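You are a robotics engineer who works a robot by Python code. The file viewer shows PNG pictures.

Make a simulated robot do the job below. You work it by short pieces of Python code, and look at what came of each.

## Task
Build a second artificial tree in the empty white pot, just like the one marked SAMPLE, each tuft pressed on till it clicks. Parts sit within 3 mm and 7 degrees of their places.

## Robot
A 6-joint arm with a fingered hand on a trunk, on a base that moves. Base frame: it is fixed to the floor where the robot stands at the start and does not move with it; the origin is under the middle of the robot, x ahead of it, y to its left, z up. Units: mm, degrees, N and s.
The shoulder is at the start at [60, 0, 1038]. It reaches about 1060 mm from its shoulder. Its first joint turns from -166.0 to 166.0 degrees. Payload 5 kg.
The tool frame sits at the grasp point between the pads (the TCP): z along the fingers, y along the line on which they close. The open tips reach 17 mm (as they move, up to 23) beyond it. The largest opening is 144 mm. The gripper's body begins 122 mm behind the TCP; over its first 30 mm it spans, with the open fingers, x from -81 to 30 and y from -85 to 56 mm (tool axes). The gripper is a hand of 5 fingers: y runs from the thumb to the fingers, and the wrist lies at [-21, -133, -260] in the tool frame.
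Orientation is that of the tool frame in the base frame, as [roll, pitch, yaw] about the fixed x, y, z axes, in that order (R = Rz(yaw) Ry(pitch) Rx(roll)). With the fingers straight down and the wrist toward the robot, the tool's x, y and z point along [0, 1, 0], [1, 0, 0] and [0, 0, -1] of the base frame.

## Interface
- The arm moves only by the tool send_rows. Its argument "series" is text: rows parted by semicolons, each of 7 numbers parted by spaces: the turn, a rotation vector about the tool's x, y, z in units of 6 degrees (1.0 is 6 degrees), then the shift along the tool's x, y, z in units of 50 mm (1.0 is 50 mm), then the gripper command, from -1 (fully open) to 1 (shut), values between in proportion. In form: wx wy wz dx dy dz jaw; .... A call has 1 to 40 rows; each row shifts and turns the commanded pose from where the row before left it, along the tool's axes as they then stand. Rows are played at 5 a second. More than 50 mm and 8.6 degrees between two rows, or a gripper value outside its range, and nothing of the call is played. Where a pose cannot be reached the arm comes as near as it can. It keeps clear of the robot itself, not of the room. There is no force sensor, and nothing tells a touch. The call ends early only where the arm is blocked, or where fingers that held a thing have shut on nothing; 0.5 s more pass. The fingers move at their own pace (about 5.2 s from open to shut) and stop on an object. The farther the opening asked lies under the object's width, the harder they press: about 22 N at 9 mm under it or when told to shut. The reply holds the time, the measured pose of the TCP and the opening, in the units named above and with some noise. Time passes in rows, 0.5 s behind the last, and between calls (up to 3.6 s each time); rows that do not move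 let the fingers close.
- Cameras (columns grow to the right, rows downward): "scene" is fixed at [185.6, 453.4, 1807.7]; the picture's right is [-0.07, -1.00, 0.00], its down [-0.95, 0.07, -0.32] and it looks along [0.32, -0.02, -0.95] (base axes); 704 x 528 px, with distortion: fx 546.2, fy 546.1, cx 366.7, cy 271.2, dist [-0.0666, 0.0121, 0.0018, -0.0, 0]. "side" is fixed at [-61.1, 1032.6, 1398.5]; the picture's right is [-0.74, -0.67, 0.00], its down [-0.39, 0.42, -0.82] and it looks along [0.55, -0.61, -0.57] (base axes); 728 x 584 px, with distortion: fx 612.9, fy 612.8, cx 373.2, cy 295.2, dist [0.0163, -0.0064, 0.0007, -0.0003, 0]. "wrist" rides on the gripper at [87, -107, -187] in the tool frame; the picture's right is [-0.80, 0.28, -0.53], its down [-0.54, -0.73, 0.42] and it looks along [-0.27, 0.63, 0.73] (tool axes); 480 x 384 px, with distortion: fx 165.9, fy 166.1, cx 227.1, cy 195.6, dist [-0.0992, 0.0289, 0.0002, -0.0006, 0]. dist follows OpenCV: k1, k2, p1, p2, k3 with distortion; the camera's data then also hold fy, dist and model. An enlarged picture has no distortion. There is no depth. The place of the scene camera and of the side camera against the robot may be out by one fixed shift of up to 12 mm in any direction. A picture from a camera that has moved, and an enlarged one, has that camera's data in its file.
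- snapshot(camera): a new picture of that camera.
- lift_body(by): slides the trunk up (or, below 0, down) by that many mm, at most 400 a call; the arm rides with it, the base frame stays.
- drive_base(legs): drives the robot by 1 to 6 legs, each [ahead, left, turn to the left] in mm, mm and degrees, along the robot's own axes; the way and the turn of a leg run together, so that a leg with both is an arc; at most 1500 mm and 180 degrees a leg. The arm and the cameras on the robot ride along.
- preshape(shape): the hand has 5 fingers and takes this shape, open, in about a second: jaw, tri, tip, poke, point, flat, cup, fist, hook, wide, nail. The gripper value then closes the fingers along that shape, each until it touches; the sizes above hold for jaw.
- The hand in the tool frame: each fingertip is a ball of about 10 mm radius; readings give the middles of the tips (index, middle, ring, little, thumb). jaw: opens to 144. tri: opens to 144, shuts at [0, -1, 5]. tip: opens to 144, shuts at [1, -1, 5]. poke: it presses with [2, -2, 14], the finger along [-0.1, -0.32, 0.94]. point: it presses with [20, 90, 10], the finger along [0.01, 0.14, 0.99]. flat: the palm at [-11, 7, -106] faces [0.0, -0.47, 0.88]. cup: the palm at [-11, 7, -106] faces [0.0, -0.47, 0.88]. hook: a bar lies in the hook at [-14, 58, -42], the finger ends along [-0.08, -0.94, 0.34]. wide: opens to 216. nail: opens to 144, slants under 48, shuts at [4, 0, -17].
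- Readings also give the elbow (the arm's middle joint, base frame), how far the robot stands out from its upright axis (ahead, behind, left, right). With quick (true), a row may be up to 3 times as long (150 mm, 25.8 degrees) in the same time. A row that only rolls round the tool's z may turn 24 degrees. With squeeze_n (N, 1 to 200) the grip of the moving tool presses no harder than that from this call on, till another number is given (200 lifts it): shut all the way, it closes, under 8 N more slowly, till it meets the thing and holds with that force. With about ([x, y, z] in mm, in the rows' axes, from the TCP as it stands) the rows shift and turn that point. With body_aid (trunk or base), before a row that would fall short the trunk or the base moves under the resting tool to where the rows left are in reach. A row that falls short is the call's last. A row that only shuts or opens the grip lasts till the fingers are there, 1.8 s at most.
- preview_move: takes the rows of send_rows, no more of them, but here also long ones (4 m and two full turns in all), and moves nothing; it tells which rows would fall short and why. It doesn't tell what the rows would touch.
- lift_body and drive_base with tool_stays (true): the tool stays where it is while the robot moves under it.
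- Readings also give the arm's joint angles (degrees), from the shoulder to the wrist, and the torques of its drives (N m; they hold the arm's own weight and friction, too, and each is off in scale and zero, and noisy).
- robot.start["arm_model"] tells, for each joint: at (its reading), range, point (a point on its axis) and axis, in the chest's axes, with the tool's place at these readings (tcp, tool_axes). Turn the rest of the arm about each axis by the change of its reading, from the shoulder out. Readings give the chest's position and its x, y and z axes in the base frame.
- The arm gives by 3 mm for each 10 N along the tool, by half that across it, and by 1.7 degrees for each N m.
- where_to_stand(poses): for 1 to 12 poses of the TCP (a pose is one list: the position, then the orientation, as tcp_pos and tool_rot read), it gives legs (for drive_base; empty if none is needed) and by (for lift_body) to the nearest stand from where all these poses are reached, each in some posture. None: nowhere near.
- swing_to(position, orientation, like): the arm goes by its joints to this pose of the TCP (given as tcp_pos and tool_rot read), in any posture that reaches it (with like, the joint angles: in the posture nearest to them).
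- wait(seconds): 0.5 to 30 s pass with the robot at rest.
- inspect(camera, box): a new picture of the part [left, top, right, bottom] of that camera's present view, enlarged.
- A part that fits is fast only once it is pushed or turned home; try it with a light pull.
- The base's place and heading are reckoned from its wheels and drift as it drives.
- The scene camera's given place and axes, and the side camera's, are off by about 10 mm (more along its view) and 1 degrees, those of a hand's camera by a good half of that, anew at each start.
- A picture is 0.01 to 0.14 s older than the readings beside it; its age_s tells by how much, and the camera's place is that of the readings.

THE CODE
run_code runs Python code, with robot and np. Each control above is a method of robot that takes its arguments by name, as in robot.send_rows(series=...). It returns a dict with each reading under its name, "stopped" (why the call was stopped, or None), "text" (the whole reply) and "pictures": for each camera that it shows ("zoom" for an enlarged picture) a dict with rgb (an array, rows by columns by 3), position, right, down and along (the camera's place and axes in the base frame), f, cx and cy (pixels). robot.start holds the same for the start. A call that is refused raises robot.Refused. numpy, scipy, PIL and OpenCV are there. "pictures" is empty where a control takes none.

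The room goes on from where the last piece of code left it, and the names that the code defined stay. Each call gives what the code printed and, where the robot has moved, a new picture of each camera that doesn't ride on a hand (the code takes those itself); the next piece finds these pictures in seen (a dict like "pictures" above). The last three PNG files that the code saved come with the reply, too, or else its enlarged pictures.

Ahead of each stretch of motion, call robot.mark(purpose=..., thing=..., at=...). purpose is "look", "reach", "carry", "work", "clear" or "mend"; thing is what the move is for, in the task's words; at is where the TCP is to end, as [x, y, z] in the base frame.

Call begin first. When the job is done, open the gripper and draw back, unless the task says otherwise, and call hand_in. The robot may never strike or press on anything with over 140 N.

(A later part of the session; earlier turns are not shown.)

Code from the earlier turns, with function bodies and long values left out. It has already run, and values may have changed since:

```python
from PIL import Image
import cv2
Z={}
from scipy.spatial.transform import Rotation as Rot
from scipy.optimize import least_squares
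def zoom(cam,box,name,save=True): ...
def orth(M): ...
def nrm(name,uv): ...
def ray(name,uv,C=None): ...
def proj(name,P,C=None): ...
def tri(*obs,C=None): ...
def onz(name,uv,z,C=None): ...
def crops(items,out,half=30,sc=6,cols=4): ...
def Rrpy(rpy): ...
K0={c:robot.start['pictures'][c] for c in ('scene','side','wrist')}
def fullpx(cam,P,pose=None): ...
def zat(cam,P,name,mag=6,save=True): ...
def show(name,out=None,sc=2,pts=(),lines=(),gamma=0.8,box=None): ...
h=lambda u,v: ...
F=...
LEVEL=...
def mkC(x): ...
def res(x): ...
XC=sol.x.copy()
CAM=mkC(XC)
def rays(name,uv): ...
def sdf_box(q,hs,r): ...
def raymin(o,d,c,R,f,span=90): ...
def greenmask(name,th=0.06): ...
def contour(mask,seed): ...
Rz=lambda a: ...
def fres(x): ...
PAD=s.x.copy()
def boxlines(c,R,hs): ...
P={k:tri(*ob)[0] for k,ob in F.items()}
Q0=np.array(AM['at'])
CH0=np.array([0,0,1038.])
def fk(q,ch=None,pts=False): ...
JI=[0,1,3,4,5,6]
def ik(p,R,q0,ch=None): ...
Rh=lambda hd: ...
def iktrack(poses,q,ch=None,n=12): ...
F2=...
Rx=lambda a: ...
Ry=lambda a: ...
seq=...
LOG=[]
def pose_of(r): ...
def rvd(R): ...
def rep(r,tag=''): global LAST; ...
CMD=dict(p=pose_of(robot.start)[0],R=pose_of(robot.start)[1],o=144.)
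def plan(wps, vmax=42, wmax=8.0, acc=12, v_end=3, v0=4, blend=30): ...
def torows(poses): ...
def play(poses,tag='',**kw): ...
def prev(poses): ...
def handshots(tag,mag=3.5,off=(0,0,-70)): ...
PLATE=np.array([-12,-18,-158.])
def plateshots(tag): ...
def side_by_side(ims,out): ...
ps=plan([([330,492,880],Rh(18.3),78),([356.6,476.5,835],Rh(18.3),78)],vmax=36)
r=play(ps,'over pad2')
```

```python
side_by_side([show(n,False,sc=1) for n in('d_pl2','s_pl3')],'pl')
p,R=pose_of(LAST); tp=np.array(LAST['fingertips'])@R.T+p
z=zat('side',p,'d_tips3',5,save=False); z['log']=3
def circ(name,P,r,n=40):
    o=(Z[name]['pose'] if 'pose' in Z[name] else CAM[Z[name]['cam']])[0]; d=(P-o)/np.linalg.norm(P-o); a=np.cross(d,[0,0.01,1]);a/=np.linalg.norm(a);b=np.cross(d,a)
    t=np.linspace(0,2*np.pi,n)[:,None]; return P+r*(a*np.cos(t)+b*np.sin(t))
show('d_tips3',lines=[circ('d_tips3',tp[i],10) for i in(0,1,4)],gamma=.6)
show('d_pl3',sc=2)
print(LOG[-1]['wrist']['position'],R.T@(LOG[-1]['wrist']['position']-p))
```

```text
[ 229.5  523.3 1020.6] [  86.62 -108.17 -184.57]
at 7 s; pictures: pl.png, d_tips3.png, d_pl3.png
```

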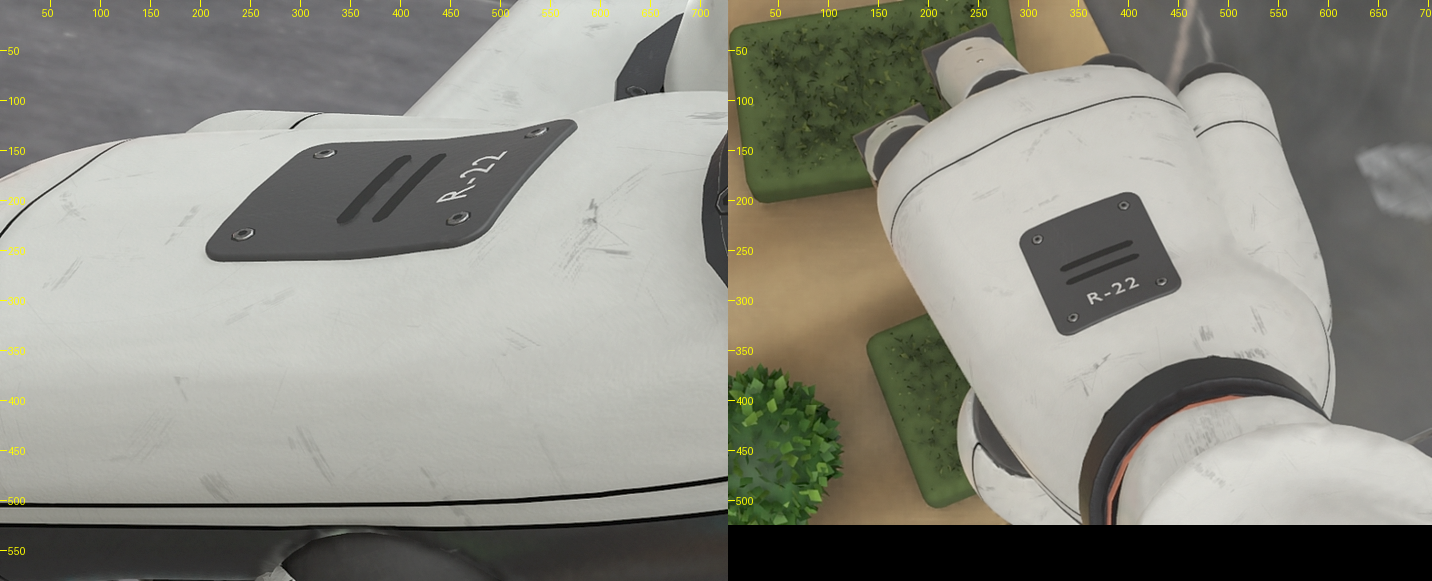

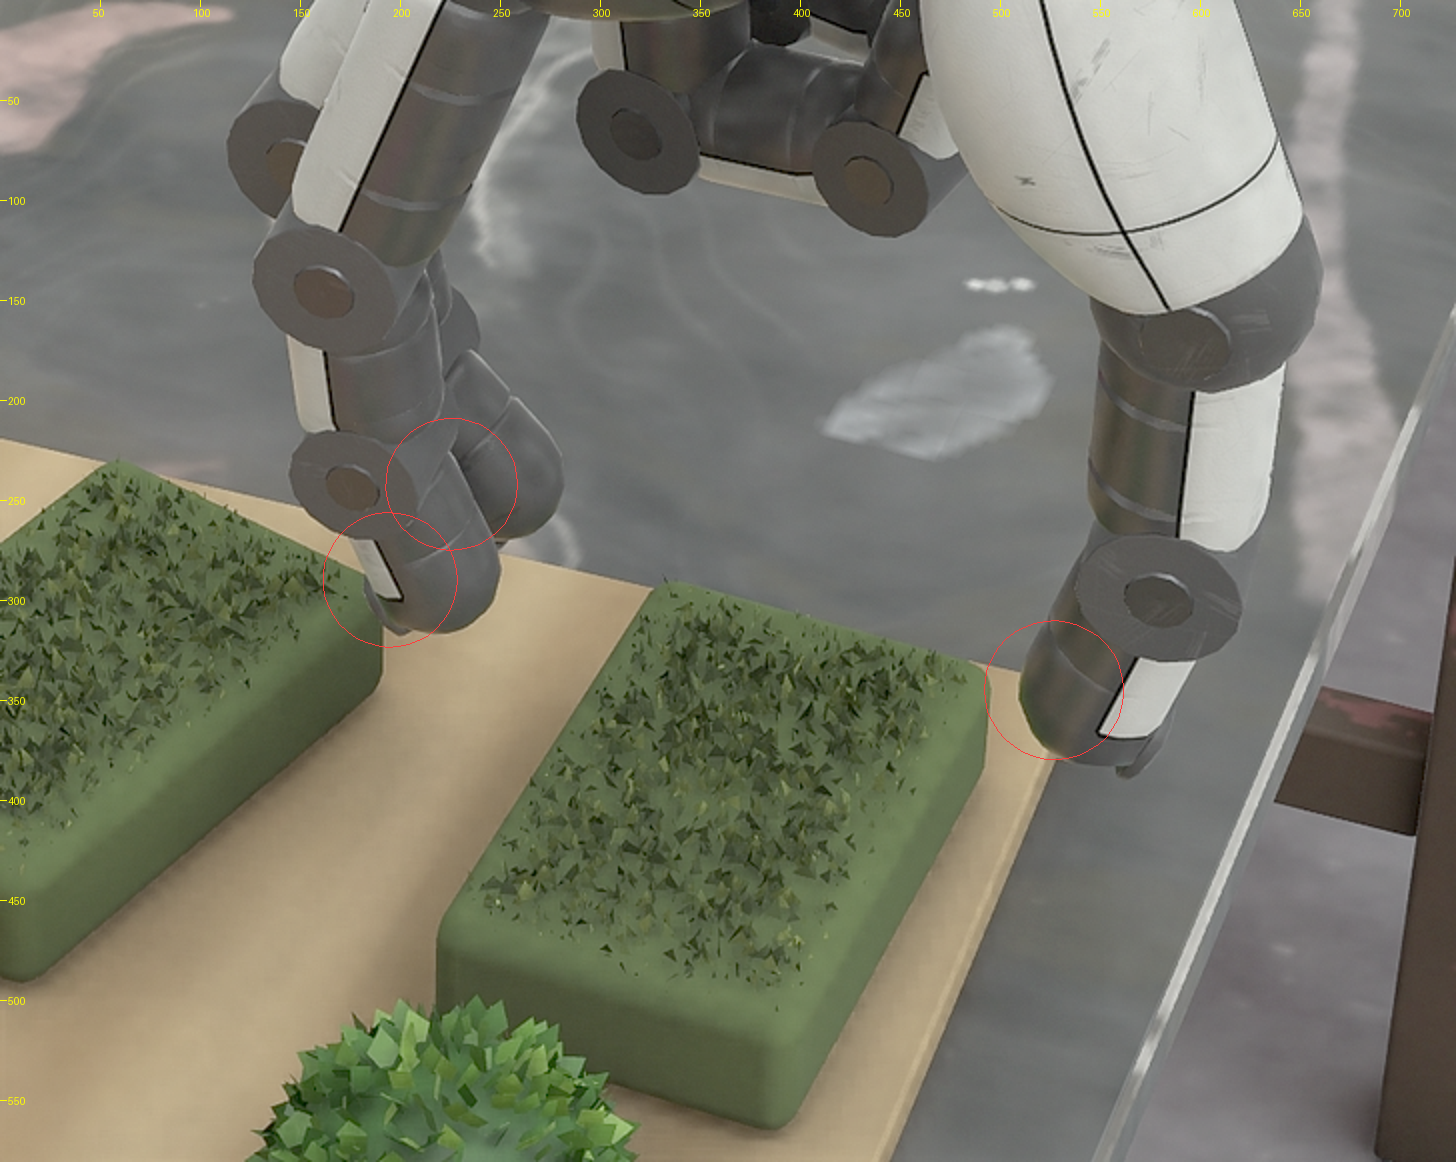

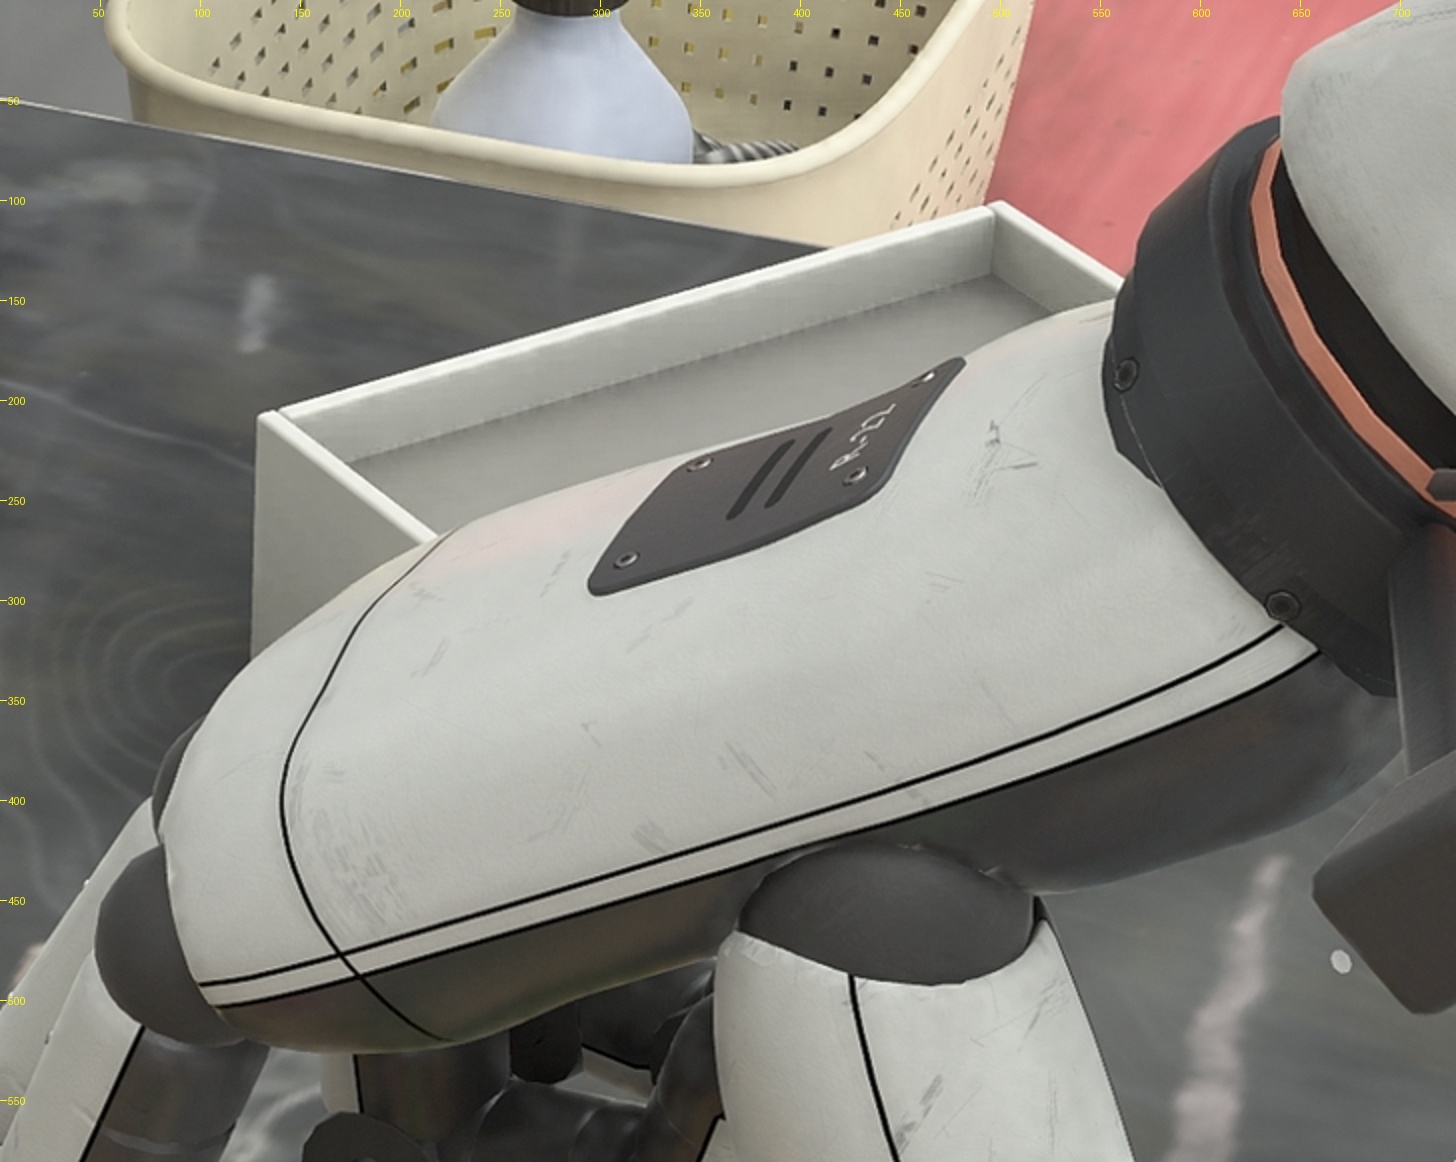

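```python
w0=robot.start['pictures']['wrist']; p0,R0=pose_of(robot.start)
def wrel(w,r):
    p,R=pose_of(r); return R.T@(w['position']-p), orth(np.array([w['right'],w['down'],w['along']]))@R
print(wrel(w0,robot.start)[0],wrel(LOG[2]['wrist'],LOG[2]['r'])[0],wrel(LOG[3]['wrist'],LOG[3]['r'])[0])
ws=[wrel(w0,robot.start),wrel(LOG[2]['wrist'],LOG[2]['r']),wrel(LOG[3]['wrist'],LOG[3]['r'])]
W0=(np.mean([w[0] for w in ws],0),orth(np.mean([w[1] for w in ws],0))); print([rvd(w[1]@W0[1].T) for w in ws])
WR=W0
def wpose(pr,W=None):
    W=W or WR; p,R=pr; return p+R@W[0],W[1]@R.T
def logpose(i): return LOG[i].get('pose') or pose_of(LOG[i]['r'])
def campose(name,C=None):
    p=Z[name]
    if p['cam']=='wrist': return wpose(logpose(p['log']))
    return (C or CAM)[p['cam']]
def ray(name,uv,C=None):
    pos,R=campose(name,C); d=R.T@np.append(nrm(name,uv),1); return pos,d/np.linalg.norm(d)
def proj(name,P,C=None):
    p=Z[name]; pos,R=campose(name,C); q=(np.asarray(P,float)-pos)@R.T
    return np.stack([p['cx']+p['f']*q[...,0]/q[...,2],p['cy']+p['f']*q[...,1]/q[...,2]],-1)
def rays(name,uv):
    p=Z[name]; pos,R=campose(name); uv=np.asarray(uv,float).reshape(-1,2)
    d=np.c_[(uv[:,0]-p['cx'])/p['f'],(uv[:,1]-p['cy'])/p['f'],np.ones(len(uv))]@R
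    return pos,d/np.linalg.norm(d,axis=1)[:,None]
def circ(name,P,r,n=40):
    o=campose(name)[0]; d=(P-o)/np.linalg.norm(P-o); a=np.cross(d,[0,0.01,1]);a/=np.linalg.norm(a);b=np.cross(d,a)
    t=np.linspace(0,2*np.pi,n)[:,None]; return P+r*(a*np.cos(t)+b*np.sin(t))
def zat(cam,P,name,mag=6,save=False):
    u,v=fullpx(cam,P,wpose(logpose(len(LOG)-1)) if cam=='wrist' else None); h_,w=K0[cam]['rgb'].shape[:2]
    bw,bh=w/mag/2,h_/mag/2
    u=min(max(u,bw),w-bw); v=min(max(v,bh),h_-bh)
    z=zoom(cam,[u-bw,v-bh,u+bw,v+bh],name,save); z['log']=len(LOG)-1; return z
Image.fromarray(LOG[3]['wrist']['rgb']).resize((960,768),Image.LANCZOS).save('w.png')
zat('wrist',[490,690,800],'w_br3',5); zat('wrist',[420,824,830],'w_tr3',5); zat('wrist',[420,824,970],'w_tt3',5); zat('wrist',[780,400,800],'w_sm3',6); zat('wrist',p,'w_tips3',4.5)
def allP(): return {k:tri(*[o for o in ob if o[0][0]!='w'])[0] for k,ob in F.items()}
P.update(allP())
side_by_side([show(n,False,sc=2) for n in('w_br3','w_tr3')],'a')
side_by_side([show(n,False,sc=2) for n in('w_sm3','w_tips3')],'b')
print([(Z[n]['f'],Z[n]['along']) for n in('w_br3','w_tr3','w_sm3','w_tips3')])
```

```text
[  88.46 -106.75 -185.85] [  89.48 -106.08 -185.94] [  86.62 -108.17 -184.57]
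[array([-0.07, -0.04, -0.04]), array([ 0.13,  0.06, -0.06]), array([-0.06, -0.02,  0.1 ])]
[(746.4, array([ 0.68, -0.06, -0.73])), (725.0, array([ 0.68, -0.06, -0.73])), (917.4, array([ 0.68, -0.06, -0.73])), (720.2, array([ 0.68, -0.06, -0.73]))]
at 7 s; pictures: w.png, a.png, b.png
```

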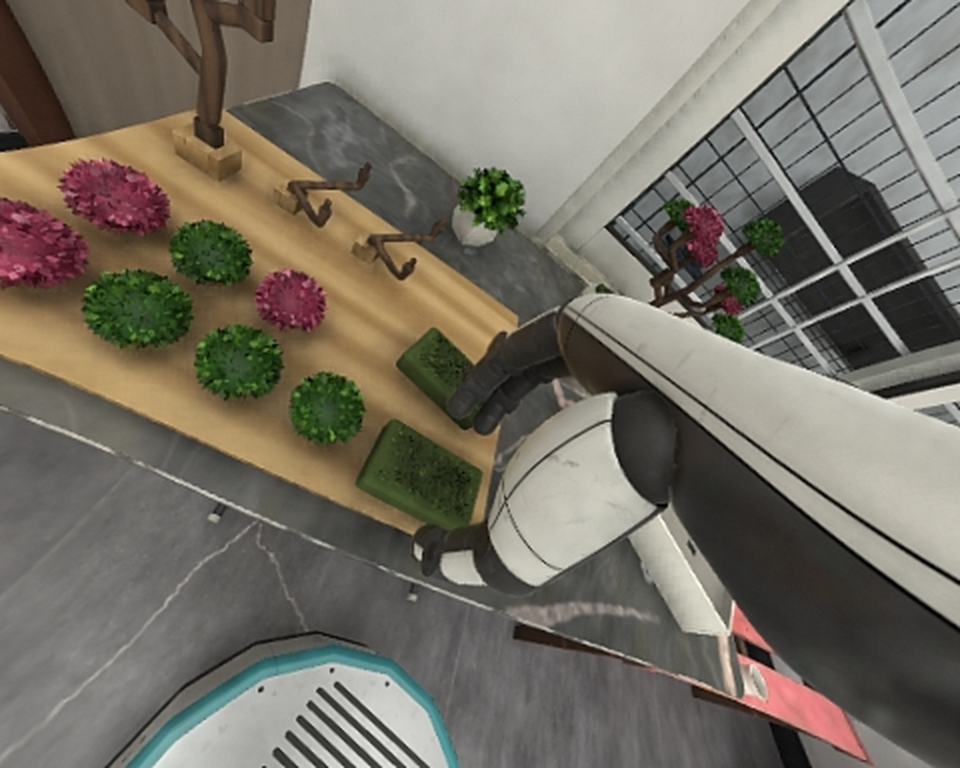

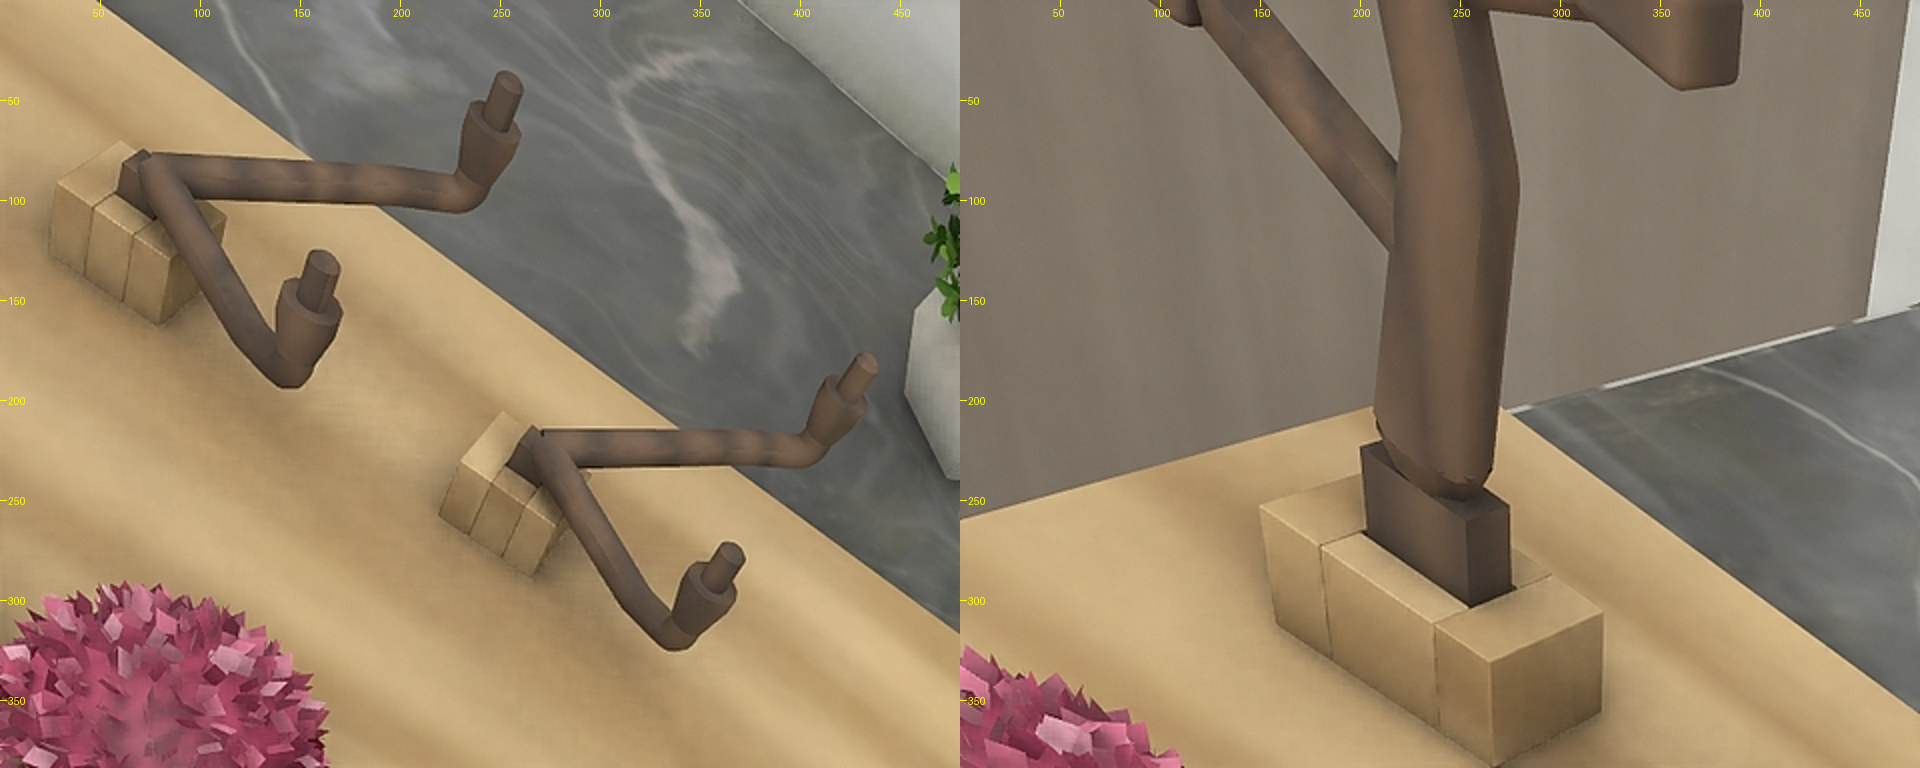

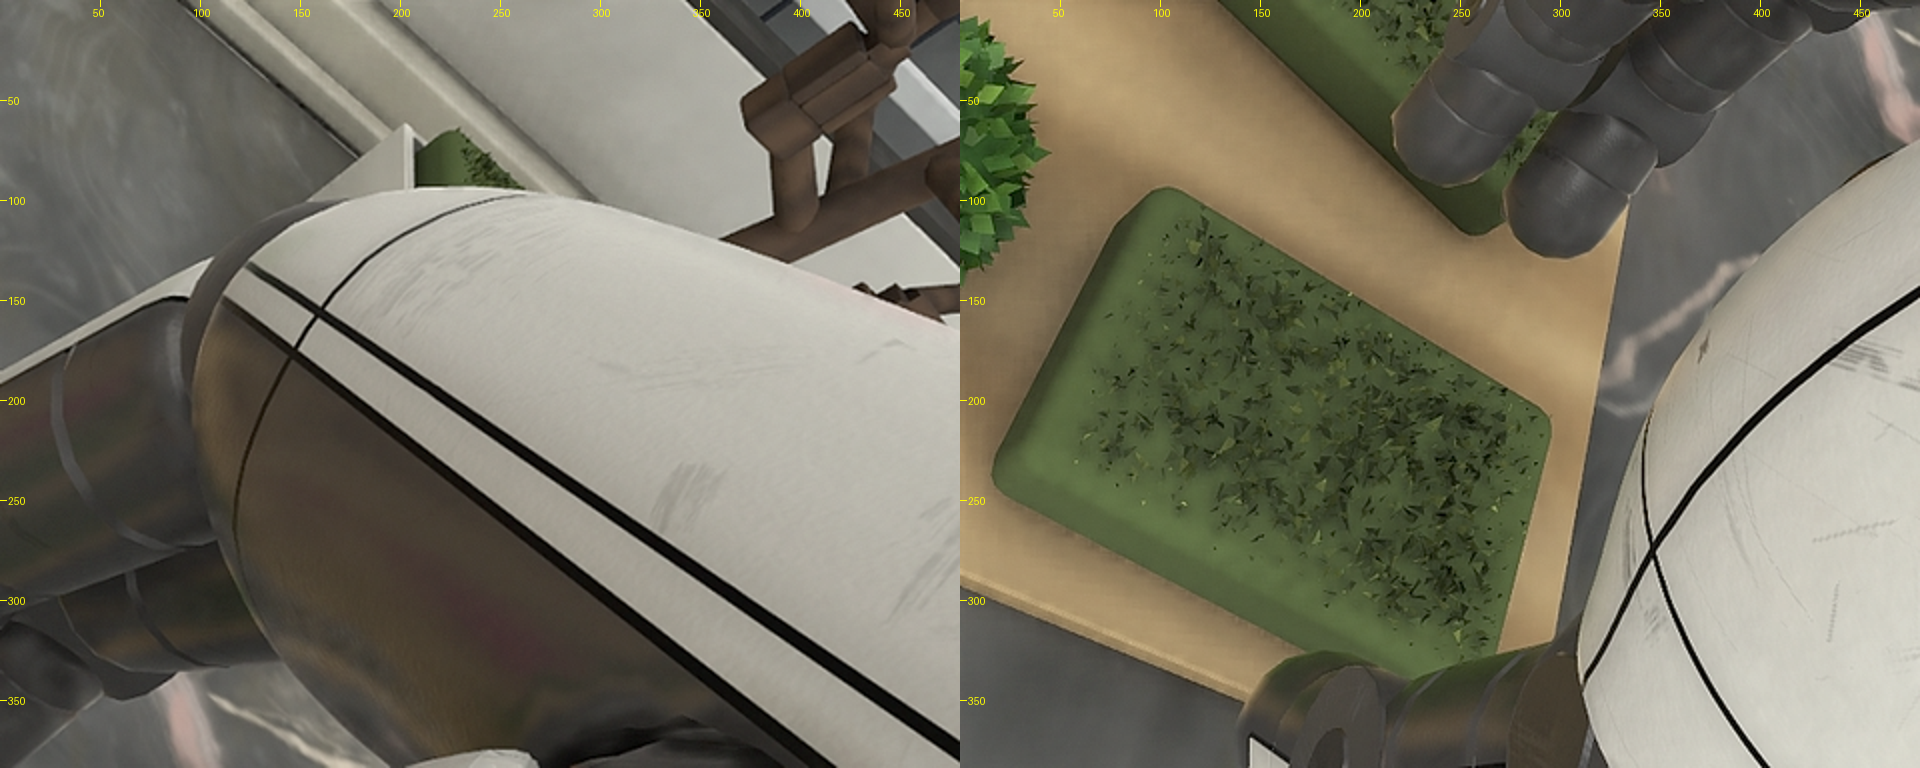

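```python
def wtool(i):
    w=LOG[i]['wrist']; Rc=orth(np.array([w['right'],w['down'],w['along']])); R=Rc.T@W0[1]
    return w['position']-R@W0[0],R
for i in(2,3):
    p,R=wtool(i); print(i,p-LOG[i]['cmd'][0],rvd(R@LOG[i]['cmd'][1].T),pose_of(LOG[i]['r'])[0]-LOG[i]['cmd'][0])
print([Z[n]['position'] for n in('w_br3','w_tr3','w_sm3','w_tips3')])
h2=lambda u,v:h(u-960,v)
for k,uv in dict(b1NL=(57,183),b1s1=(94,208),b1s2=(135,235),b1NR=(172,260),b1FL=(120,141),b2FL=(502,410),b2s1=(493,483),b2s2=(527,506),b1far=(510,79),b1near=(324,260),b2far=(867,361),b2near=(732,552)).items(): F[k].append(('w_br3',h(*uv)))
for k,uv in dict(tbNL=(1259,505),tbs1=(1320,545),tbs2=(1435,624),tbNR=(1491,661),tbs3=(1362,532),tbs4=(1470,609),tbNLb=(1276,623)).items(): F[k].append(('w_tr3',h2(*uv)))
F['smA'].append(('w_sm3',h(405,123)))
HF={'p1':[('d_pl2',(243,233.5)),('s_pl3',(309.3,239.3)),('d_pl3',h(626,559))],
'p2':[('d_pl2',(324,153)),('s_pl3',(395.7,205)),('d_pl3',h(699,463))],
'p3':[('d_pl2',(536,131.5)),('s_pl3',(433.3,281.5)),('d_pl3',h(924,377))],
'p4':[('d_pl2',(458,217)),('s_pl3',(345,317)),('d_pl3',h(855,476))],
'x1':[('d_pl3',h(341,955)),('w_sm3',h(319,313)),('d_h1',(464/1.5,285/1.5))],
'x2':[('d_pl3',h(360,976)),('w_sm3',h(294,354))],
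'r1':[('d_pl3',h(1126,374)),('d_h1',(956/1.5,94/1.5))],
'r2':[('d_pl3',h(1282,605)),('d_h1',(1025.5/1.5,242/1.5))]}
TIPS=[('d_tips3',0,h(433,566)),('d_tips3',1,h(498,479)),('d_tips3',4,h(1095,690)),('w_tips3',0,h2(1451,128)),('w_tips3',1,h2(1561,202)),('d_h1',0,(216/1.5,499/1.5))]
POSESRC='w'
def rawpose(i): return wtool(i) if (POSESRC=='w' and 'wrist' in LOG[i]) else pose_of(LOG[i]['r'])
XB=np.r_[XC,np.zeros(6),np.zeros(3)]; DP={}
def toolray(n,uv):
    o,d=ray(n,uv); p,R=logpose(Z[n]['log']); return R.T@(o-p),R.T@d
def isect(rs):
    A=np.zeros((3,3));b=np.zeros(3)
    for o,d in rs: M=np.eye(3)-np.outer(d,d);A+=M;b+=M@o
    Q=np.linalg.solve(A,b); return Q,max(np.linalg.norm(np.cross(Q-o,d)) for o,d in rs)
def tritool(*ob): return isect([toolray(n,uv) for n,uv in ob])
def projt(n,Q):
    p,R=logpose(Z[n]['log']); return proj(n,np.asarray(Q)@R.T+p)
TOFF=np.zeros(3)
def logpose(i):
    if 'pose' in LOG[i]: return LOG[i]['pose']
    p,R=rawpose(i); return p+R@TOFF,R
def bundle(sp=0.25,sr=0.04,verbose=True):
    global XB,HP
    logs=sorted({Z[n]['log'] for ob in list(HF.values())+list(F.values()) for n,_ in ob if 'log' in Z[n] and (n[0]=='w' or any(n==m for o in HF.values() for m,_ in o))}|{Z[n]['log'] for n,_,_ in TIPS})
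    raw={i:rawpose(i) for i in logs}
    def setx(x):
        global CAM,WR,TOFF
        CAM=mkC(x); WR=(W0[0]+x[15:18],W0[1]@Rot.from_rotvec(np.radians(x[18:21])).as_matrix().T); TOFF=x[21:24]
        for j,i in enumerate(logs):
            d=x[24+6*j:30+6*j]; LOG[i]['pose']=(raw[i][0]+raw[i][1]@TOFF+d[:3],Rot.from_rotvec(np.radians(d[3:])).as_matrix()@raw[i][1])
    def res(x,names=None):
        setx(x); r=[];Pp={}
        def add(v,nm):
            v=np.atleast_1d(v); r.extend(v)
            if names is not None: names.extend([nm]*len(v))
        for k,ob in F.items():
            Pp[k]=tri(*ob)[0]
            for n,uv in ob: add((proj(n,Pp[k])-uv)/0.7,(k,n))
        for L in LEVEL:
            z=np.array([Pp[k][2] for k in L]); add((z-z.mean())/0.3,('lev',L[0]))
        for a in('potD','potC','smA','smD','smC','tbNL'): add((Pp[a]-Pp[a+'b'])[:2]/0.4,('vert',a))
        for k,ob in HF.items():
            Q=tritool(*ob)[0]
            for n,uv in ob: add((projt(n,Q)-uv)/0.7,(k,n))
        for n,i,uv in TIPS: add((projt(n,LOG[Z[n]['log']]['r']['fingertips'][i])-uv)/2,('tip%d'%i,n))
        add(np.r_[x[0:3]/7,x[3:6]/.6,x[6:9]/7,x[9:12]/.6,x[12:15]/6,x[15:18]/4,x[18:21]/.4,x[21:24]/1.5],'prior')
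        for j,i in enumerate(logs): add(x[24+6*j:30+6*j]/([sp]*3+[sr]*3),('pose',i))
        return np.array(r)
    x0=np.concatenate([XB]+[DP.get(i,np.zeros(6)) for i in logs])
    s=least_squares(res,x0,loss='soft_l1',f_scale=2,x_scale='jac',max_nfev=15)
    nm=[];r=res(s.x,nm); XB=s.x[:24].copy()
    for j,i in enumerate(logs): DP[i]=s.x[24+6*j:30+6*j].copy()
    HP={k:tritool(*ob)[0] for k,ob in HF.items()}
    P.update({k:tri(*ob)[0] for k,ob in {**F,**F2}.items()})
    print('cost',round(s.cost,1),'n',len(r),XB)
    if verbose:
        print([(nm[i],round(r[i],1)) for i in np.argsort(-np.abs(r))[:10]])
        for i in logs: print(i,DP[i])
bundle()
for k in('hA','potA','potC','potDb','tbNL','ttop','b2far'): print(k,P[k])
print(HP)
```

```text
2 [ 0.3   1.28 -0.11] [ 0.05  0.12 -0.09] [-0.1  0.  -0.3]
3 [ 1.61 -3.37 -0.24] [-0.01  0.17 -0.  ] [ 2.  -1.6  0.5]
[array([ 229.5,  523.3, 1020.6]), array([ 229.5,  523.3, 1020.6]), array([ 229.5,  523.3, 1020.6]), array([ 229.5,  523.3, 1020.6])]
cost 42.7 n 338 [-5.53 -0.71 10.36  0.62  0.19  0.21 -0.77  5.45 -2.68 -0.1  -0.07  0.17 -4.66  3.32  4.47  0.46  5.32  4.94 -0.12  0.24  0.22 -0.34  0.99  0.26]
[(('tip4', 'd_tips3'), np.float64(-2.3)), (('vert', 'smD'), np.float64(1.9)), (('potDb', 'd_pot'), np.float64(-1.5)), ('prior', np.float64(1.5)), (('tip0', 'd_tips3'), np.float64(1.4)), (('b1NR', 's_br'), np.float64(-1.4)), (('lev', 'potA'), np.float64(1.3)), ('prior', np.float64(1.3)), (('lev', 'potA'), np.float64(1.3)), (('b1NR', 'w_br3'), np.float64(-1.3))]
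2 [ 0.01 -0.07 -0.02  0.    0.   -0.  ]
3 [-0.09  0.06  0.01  0.   -0.01 -0.01]
hA [564.96 158.18 799.77]
potA [629.54 210.06 811.57]
potC [483.12  92.21 811.2 ]
potDb [528.1  240.96 760.42]
tbNL [406.12 841.39 789.19]
ttop [ 429.57  829.12 1008.85]
b2far [553.25 645.9  837.56]
{'p1': array([  -5.15,   -1.76, -161.25]), 'p2': array([ -29.33,   -1.78, -161.19]), 'p3': array([ -29.19,  -27.32, -177.81]), 'p4': array([  -5.14,  -27.32, -177.52]), 'x1': array([  29.33,   17.55, -124.09]), 'x2': array([  28.91,   15.43, -121.62]), 'r1': array([  -1.75,  -56.96, -198.01]), 'r2': array([   8.88,  -78.65, -180.62])}
at 7 s; pictures: none, as the robot has not moved
```

```python
def wsnap():
    w=robot.snapshot(camera='wrist')['pictures']['wrist']; LOG[-1]['wrist']=dict(w)
    p,R=wtool(len(LOG)-1); p=p+R@TOFF; print('    w: dp',p-CMD['p'],'dR',rvd(R@CMD['R'].T))
    return p,R
for i in range(3):
    r=rep(robot.wait(seconds=0.5),'still'); wsnap(); print(r['fingertips'][0],r['joint torques'],r['joint angles'])
def fitpad(obs,c0,yaw0,free_tilt=False,fixz=None):
    def get(x): return (np.array([x[0],x[1],x[2] if fixz is None else fixz]),Rot.from_rotvec(np.radians([x[4],x[5],0]) if free_tilt else np.zeros(3)).as_matrix()@Rz(x[3]))
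    def f(x):
        c,R=get(x); return np.concatenate([raymin(*rays(n,uv),c,R,lambda q:sdf_box(q,PAD[7:10],PAD[10]))+0.15 for n,uv in obs]+[x[4:6]*.02])
    s=least_squares(f,[*c0,yaw0,0,0],loss='cauchy',f_scale=1.5); s=least_squares(f,s.x,loss='cauchy',f_scale=0.35)
    print('pad',s.x,'med',np.median(np.abs(s.fun)).round(2),'inl',(np.abs(s.fun)<.6).sum(),len(s.fun)); return get(s.x)
s=least_squares(fres,PAD+[9,0,0,9,0,0,-7,0,0,0,0],loss='cauchy',f_scale=0.4); PAD=s.x; print(PAD)
```

```text
[4] still t=7.8 stop=None p=[358.6 475.  835.5] dp=[ 2.  -1.5  0.5] dR=[-0.06  0.19 -0.1 ] open=78.1 q=[-60.  -3.   0. 135. -62.  34.  76.] ch=[-0.5, 109.6, 985.6]
    w: dp [ 2.73 -3.29 -0.55] dR [-0.02  0.15  0.01]
[12.1, 48.9, 6.9] [-0.23, -16.19, 0.67, -14.48, -1.54, -0.51, 0.28] [-59.5, -2.9, 0.0, 135.1, -62.4, 33.8, 76.4]
[5] still t=8.3 stop=None p=[358.5 475.  835.5] dp=[ 1.9 -1.5  0.5] dR=[-0.06  0.19 -0.1 ] open=78.1 q=[-60.  -3.   0. 135. -62.  34.  76.] ch=[-0.5, 109.6, 985.6]
    w: dp [ 2.63 -3.39 -0.55] dR [-0.02  0.15  0.01]
[12.1, 48.9, 6.9] [-0.13, -16.55, 0.71, -14.3, -1.53, -0.51, 0.28] [-59.5, -2.9, 0.0, 135.1, -62.4, 33.8, 76.4]
[6] still t=8.8 stop=None p=[358.5 475.  835.5] dp=[ 1.9 -1.5  0.5] dR=[-0.06  0.19 -0.1 ] open=78.1 q=[-60.  -3.   0. 135. -62.  34.  76.] ch=[-0.5, 109.6, 985.6]
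    w: dp [ 2.63 -3.39 -0.55] dR [-0.02  0.15  0.01]
[12.1, 48.9, 6.9] [-0.16, -16.29, 0.89, -14.42, -1.51, -0.52, 0.25] [-59.5, -2.9, 0.0, 135.1, -62.4, 33.8, 76.4]
[460.13 519.99 -84.93 364.51 475.52 -71.71 779.95  46.65  28.65  12.14   5.26]
at 9 s; pictures: scene, side
```

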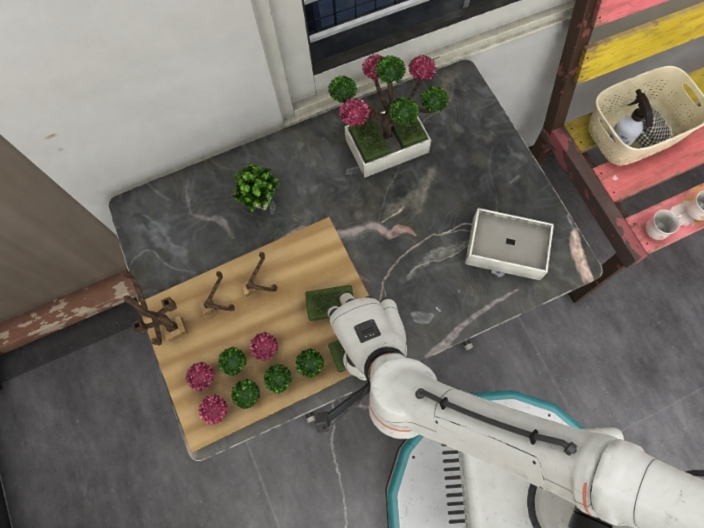

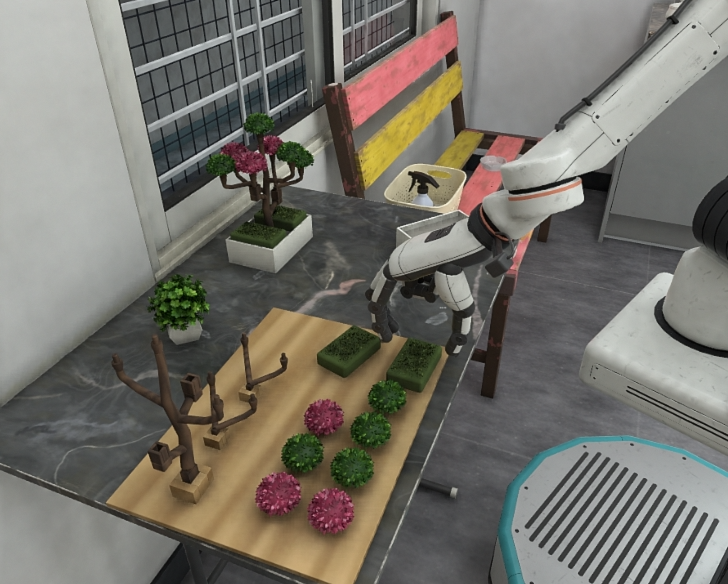

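```python
def est():
    i=len(LOG)-1
    if 'wrist' not in LOG[i]: wsnap()
    return logpose(i)
def tocmd(p,R=None):
    pe,Re=est()
    return np.array(p,float)-(pe-CMD['p']),(CMD['R'] if R is None else CMD['R']@Re.T@R)
def hold(n,o=None): return [(CMD['p'].copy(),CMD['R'].copy(),CMD['o'] if o is None else o)]*n
pt,Rt=tocmd([364.6,475.5,792.8])
r=play(plan([(pt+[0,0,22],Rt,72),(pt,Rt,70)],vmax=14,wmax=4,acc=5),'down pad2'); wsnap()
plateshots('7')
zat('side',pt,'d_t7',5); zat('wrist',pt,'w_t7',4.5)
def tipc(n):
    i=Z[n]['log'];p,R=logpose(i);tp=np.array(LOG[i]['r']['fingertips'])@R.T+p
    return [circ(n,tp[i],r_) for i,r_ in((0,10),(1,10),(4,11))]
r=play(hold(2,0),'grip pad2',squeeze_n=12); wsnap(); print(r['fingertips'])
zat('side',pt,'d_t8',5); zat('wrist',pt,'w_t8',4.5)
side_by_side([show(n,False,sc=1.3,lines=tipc(n),gamma=.6) for n in('d_t7','w_t7')],'a')
side_by_side([show(n,False,sc=1.3,lines=tipc(n),gamma=.6) for n in('d_t8','w_t8')],'b')
```

```text
[7] down pad2 t=10.1 stop=None p=[363.5 476.7 792.2] dp=[ 1.53 -2.19 -1.15] dR=[-0.06  0.19 -0.1 ] open=69.6 q=[-59.   3.   0. 136. -72.  29.  90.] ch=[-0.4, 109.8, 985.6]
    w: dp [ 3.94 -2.45 -0.42] dR [0.09 0.21 0.08]
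[8] grip pad2 t=11.8 stop=None p=[363.5 476.9 792.6] dp=[ 1.53 -1.99 -0.75] dR=[-0.06  0.19 -0.1 ] open=52.7 q=[-59.   3.   0. 136. -73.  29.  90.] ch=[-0.4, 109.7, 985.6]
    w: dp [ 4.03 -2.3  -0.03] dR [0.14 0.15 0.08]
[[11.9, 35.6, 6.3], [-12.3, 36.0, 6.6], [-35.5, -8.6, -87.4], [-51.9, -8.8, -96.0], [-0.3, -38.8, 3.7]]
at 12 s; pictures: scene, side, a.png, b.png
```

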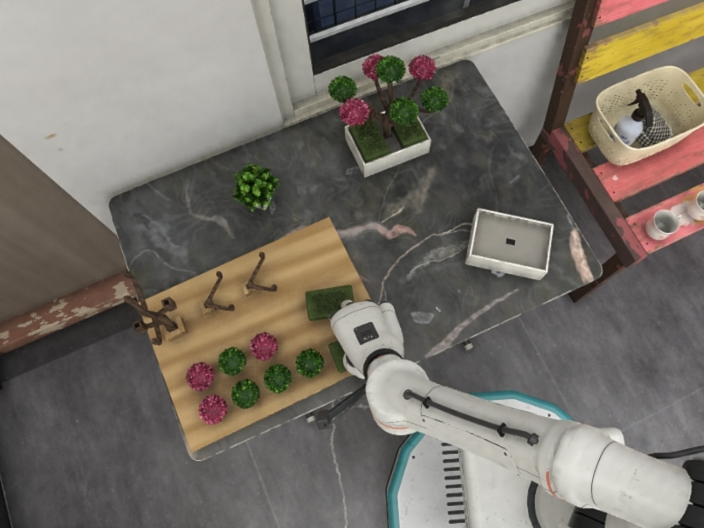

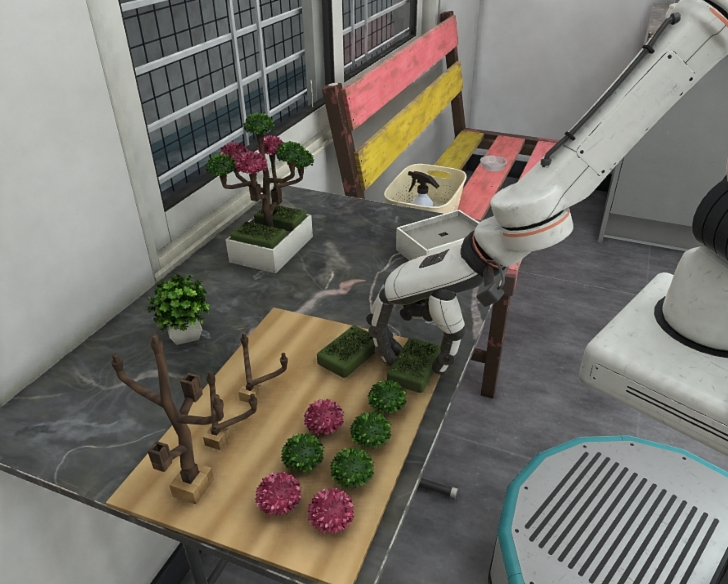

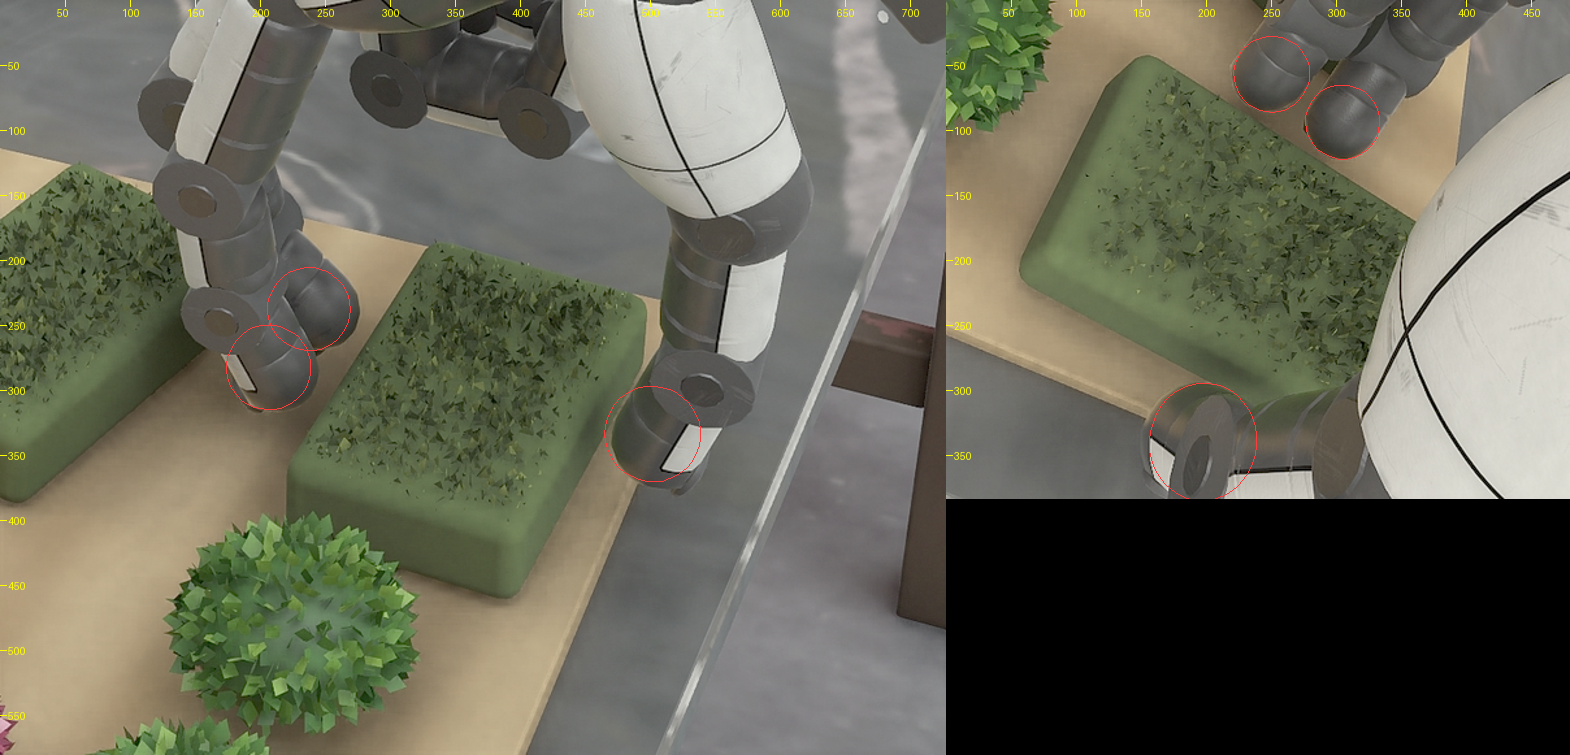

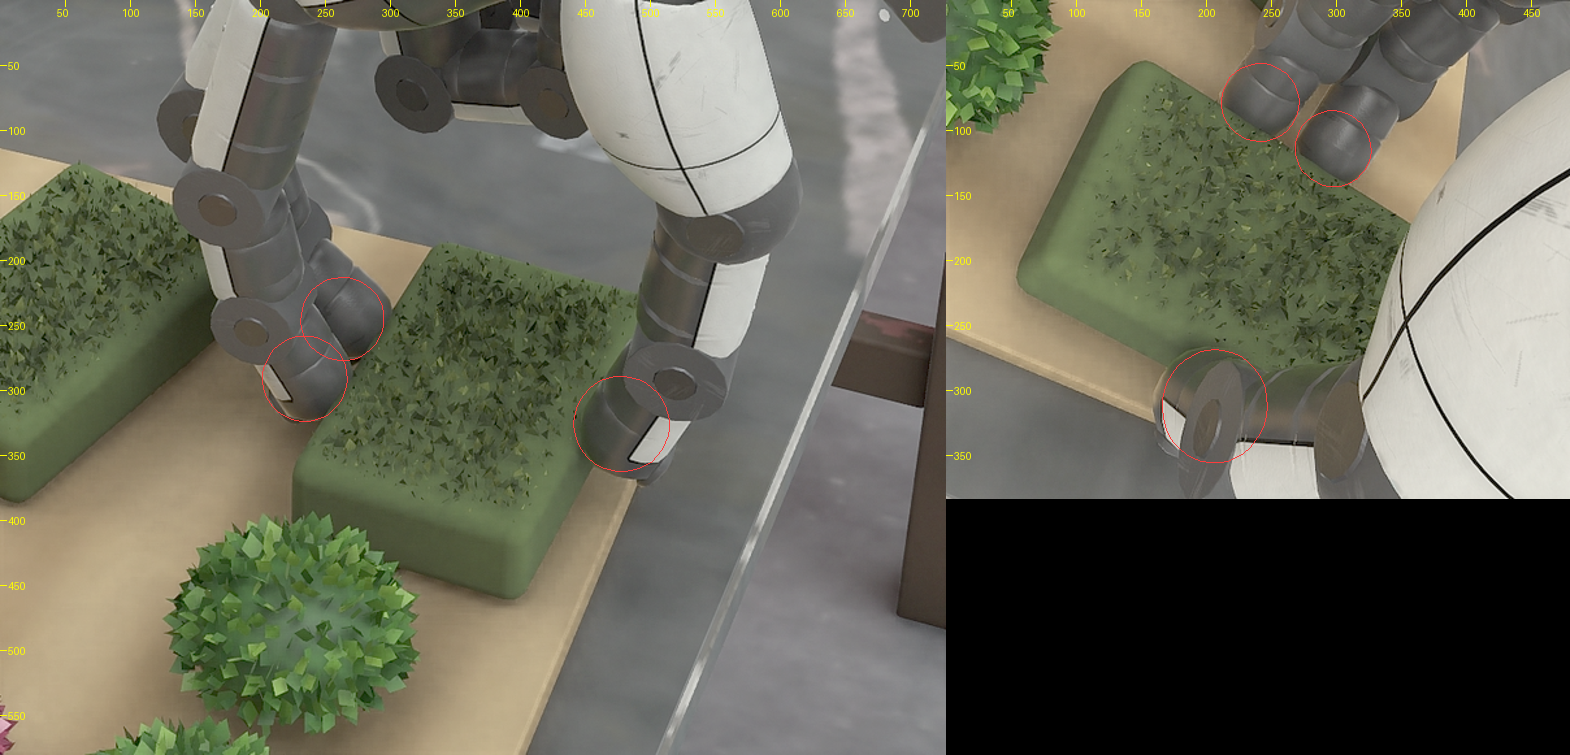

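```python
un=lambda v:np.asarray(v,float)/np.linalg.norm(v)
def radial(Q):
    a=un([0,.6,.8]);d=Q-np.array([-21,-133,-260.]);return un(d-a*(d@a))
HN={k:un([0,.54,-.84]) for k in('p1','p2','p3','p4')}; HN.update(x1=un([1,.25,0]),r1=radial(HP['r1']),r2=radial(HP['r2']))
HREF={k:{'scene':[o for o in HF[k] if o[0]=='s_pl3'],'side':[o for o in HF[k] if o[0]=='d_pl3']} for k in HN}
def gray(n): return cv2.cvtColor(Z[n]['rgb'],cv2.COLOR_RGB2GRAY).astype(np.float32)
def subpix(m):
    y,x=np.unravel_index(m.argmax(),m.shape)
    if not(0<x<m.shape[1]-1 and 0<y<m.shape[0]-1): return x,y,0
    f=lambda a,b,c:0.5*(a-c)/(a-2*b+c)
    return x+f(*m[y,x-1:x+2]),y+f(*m[y-1:y+2,x]),m[y,x]
def track(n,k,S=16):
    cam=Z[n]['cam']; ref=(HREF[k][cam] or HREF[k]['side'])[0]; Q=HP[k];N=HN[k]
    o,_=toolray(n,(0,0)); cs=un(o-Q)@N
    if cs<0.3: return None
    a=un(np.cross(N,[.3,.5,.7]));b=np.cross(N,a); pts=np.array([Q,Q+2*a,Q+2*b])
    A=projt(ref[0],pts); A=A-A[0]+ref[1]; B=projt(n,pts); c=B[0].copy(); hw=int(round(3.2*Z[n]['f']/np.linalg.norm(o-Q)))
    hv=hw if (cs>.6 or k[0]!='p') else max(5,int(hw*.6))
    M=cv2.getAffineTransform(np.float32(A),np.float32(B-c+[hw,hv])); T=cv2.warpAffine(gray(ref[0]),M,(2*hw+1,2*hv+1),flags=cv2.INTER_CUBIC)
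    u,v=int(round(c[0])),int(round(c[1])); G=gray(n)
    if u-hw-S<0 or v-hv-S<0 or u+hw+S+1>G.shape[1] or v+hv+S+1>G.shape[0]: return None
    x,y,sc=subpix(cv2.matchTemplate(G[v-hv-S:v+hv+S+1,u-hw-S:u+hw+S+1],T,cv2.TM_CCOEFF_NORMED))
    return np.array([u-S+x,v-S+y]),sc
def vispose(i,names=None,add=True,verbose=True):
    names=names or ['s_pl%d'%i,'d_pl%d'%i]; LOG[i].pop('pose',None)
    pw,Rw=wtool(i); pr,Rr=pose_of(LOG[i]['r']); p0=(pw+Rw@TOFF+pr)/2; R0=orth(Rw+Rr); LOG[i]['pose']=(p0,R0)
    ob=[]
    for n in names:
        for k in HN:
            t=track(n,k)
            if t is not None and t[1]>0.72: ob.append((n,k,t[0],t[1]))
    def f(x):
        LOG[i]['pose']=(p0+x[:3],Rot.from_rotvec(np.radians(x[3:])).as_matrix()@R0)
        return np.concatenate([(projt(n,HP[k])-uv)/.5 for n,k,uv,_ in ob]+[x[:3]/.8,x[3:]/.06])
    s=least_squares(f,np.zeros(6),loss='soft_l1'); s=least_squares(f,s.x,loss='cauchy',f_scale=2); r=f(s.x)[:-6].reshape(-1,2)*.5
    good=[o for o,e in zip(ob,r) if np.linalg.norm(e)<2.5]
    if add:
        for k in HF: HF[k]=[o for o in HF[k] if o[0] not in names]
        for n,k,uv,_ in good: HF[k].append((n,tuple(uv)))
    p,R=LOG[i]['pose']
    if verbose: print('    vis[%d]'%i,p,'-cmd',p-LOG[i]['cmd'][0],rvd(R@LOG[i]['cmd'][1].T),'-read',p-pr,'-w',p-pw-Rw@TOFF,[(o[0][0]+o[1],round(float(np.linalg.norm(e)),1)) for o,e in zip(ob,r)])
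    return p,R
def look():
    i=len(LOG)-1; LOG[i]['wrist']=dict(robot.snapshot(camera='wrist')['pictures']['wrist'])
    p,R=pose_of(LOG[i]['r'])
    zat('scene',p+R@[-5,-25,-160],'s_pl%d'%i,5.5); zat('side',p+R@[0,-28,-158],'d_pl%d'%i,5.5 if np.linalg.norm(p-CAM['side'][0])>800 else 3.6)
    return vispose(i)
vispose(7); look()
def potframe():
    c=np.mean([P[k] for k in('hA','hB','hC','hD')],0)
    a=P['potA']+P['potD']-P['potB']-P['potC']; b=P['potA']+P['potB']-P['potC']-P['potD']
    return c,(np.degrees(np.arctan2(a[1],a[0]))*.6+.4*(90+np.degrees(np.arctan2(b[1],b[0]))))
PC,PY=potframe(); print(PC,PY,np.mean([P['pot'+k] for k in 'ABCD'],0))
tgt=PC+Rz(PY)@[-43,0,25]
robot.mark(purpose='carry',thing='first moss pad',at=list(np.round(tgt)))
pt,Rt=tocmd(tgt+[0,0,22],Rh(PY))
ps=plan([(CMD['p']+[0,0,95],None),(pt+[0,0,45],Rt),(pt,Rt,None,14)],vmax=40,blend=45)
prev(ps); r=play(ps,'pad over pot'); look()
zat('side',tgt,'d_t9',6); zat('wrist',tgt,'w_t9',3.2); zat('scene',tgt,'s_t9',6)
side_by_side([show(n,False,sc=1.3,lines=tipc(n),gamma=.7) for n in('d_t9','w_t9')],'a')
side_by_side([show(n,False,sc=1.3,pts=[projt(n,HP[k]) for k in HP],gamma=.7) for n in('d_pl9','s_pl9')],'b')
show('s_t9',sc=1.3)
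```

```text
vis[7] [364.77 475.21 792.67] -cmd [ 2.8  -3.68 -0.67] [0.02 0.22 0.11] -read [ 1.27 -1.49  0.47] -w [-1.14 -1.23 -0.25] [('sp1', 0.7), ('sp2', 0.3), ('sp3', 0.5), ('sp4', 0.7), ('sr1', 7.3), ('dp4', 0.6), ('dx1', 0.6), ('dr1', 0.8), ('dr2', 0.4)]
    vis[8] [364.65 475.16 793.14] -cmd [ 2.69 -3.73 -0.2 ] [0.06 0.19 0.04] -read [ 1.15 -1.74  0.54] -w [-1.34 -1.43 -0.17] [('sp1', 0.4), ('sp2', 0.3), ('sp3', 0.2), ('sp4', 0.4), ('sr1', 6.4), ('dp4', 0.5), ('dx1', 0.2), ('dr1', 0.7), ('dr2', 0.5)]
[556.31 151.25 799.84] 73.07902872634192 [556.22 151.25 811.56]
19 every row is in reach
fingertips at the last pose, as now bent (base frame): [[540.0, 149.0, 841.0], [563.0, 142.0, 841.0], [572.0, 93.0, 935.0], [588.0, 88.0, 943.0], [530.0, 75.0, 843.0]]
[9] pad over pot t=17.1 stop=None p=[542.6 111.7 847.2] dp=[ 1.49 -2.14  0.15] dR=[ 0.1  -0.03  0.26] open=52.7 q=[  16.   15.    0.  112.   24.   72. -133.] ch=[0.2, 108.7, 988.2]
    vis[9] [542.27 110.55 845.66] -cmd [ 1.16 -3.29 -1.39] [0.06 0.09 0.35] -read [-0.33 -1.15 -1.54] -w [-1.32 -2.35 -0.92] [('sp2', 0.1), ('sx1', 0.6), ('dp2', 13.6), ('dr2', 2.1)]
at 17 s; pictures: scene, side, a.png, b.png, s_t9.png
```

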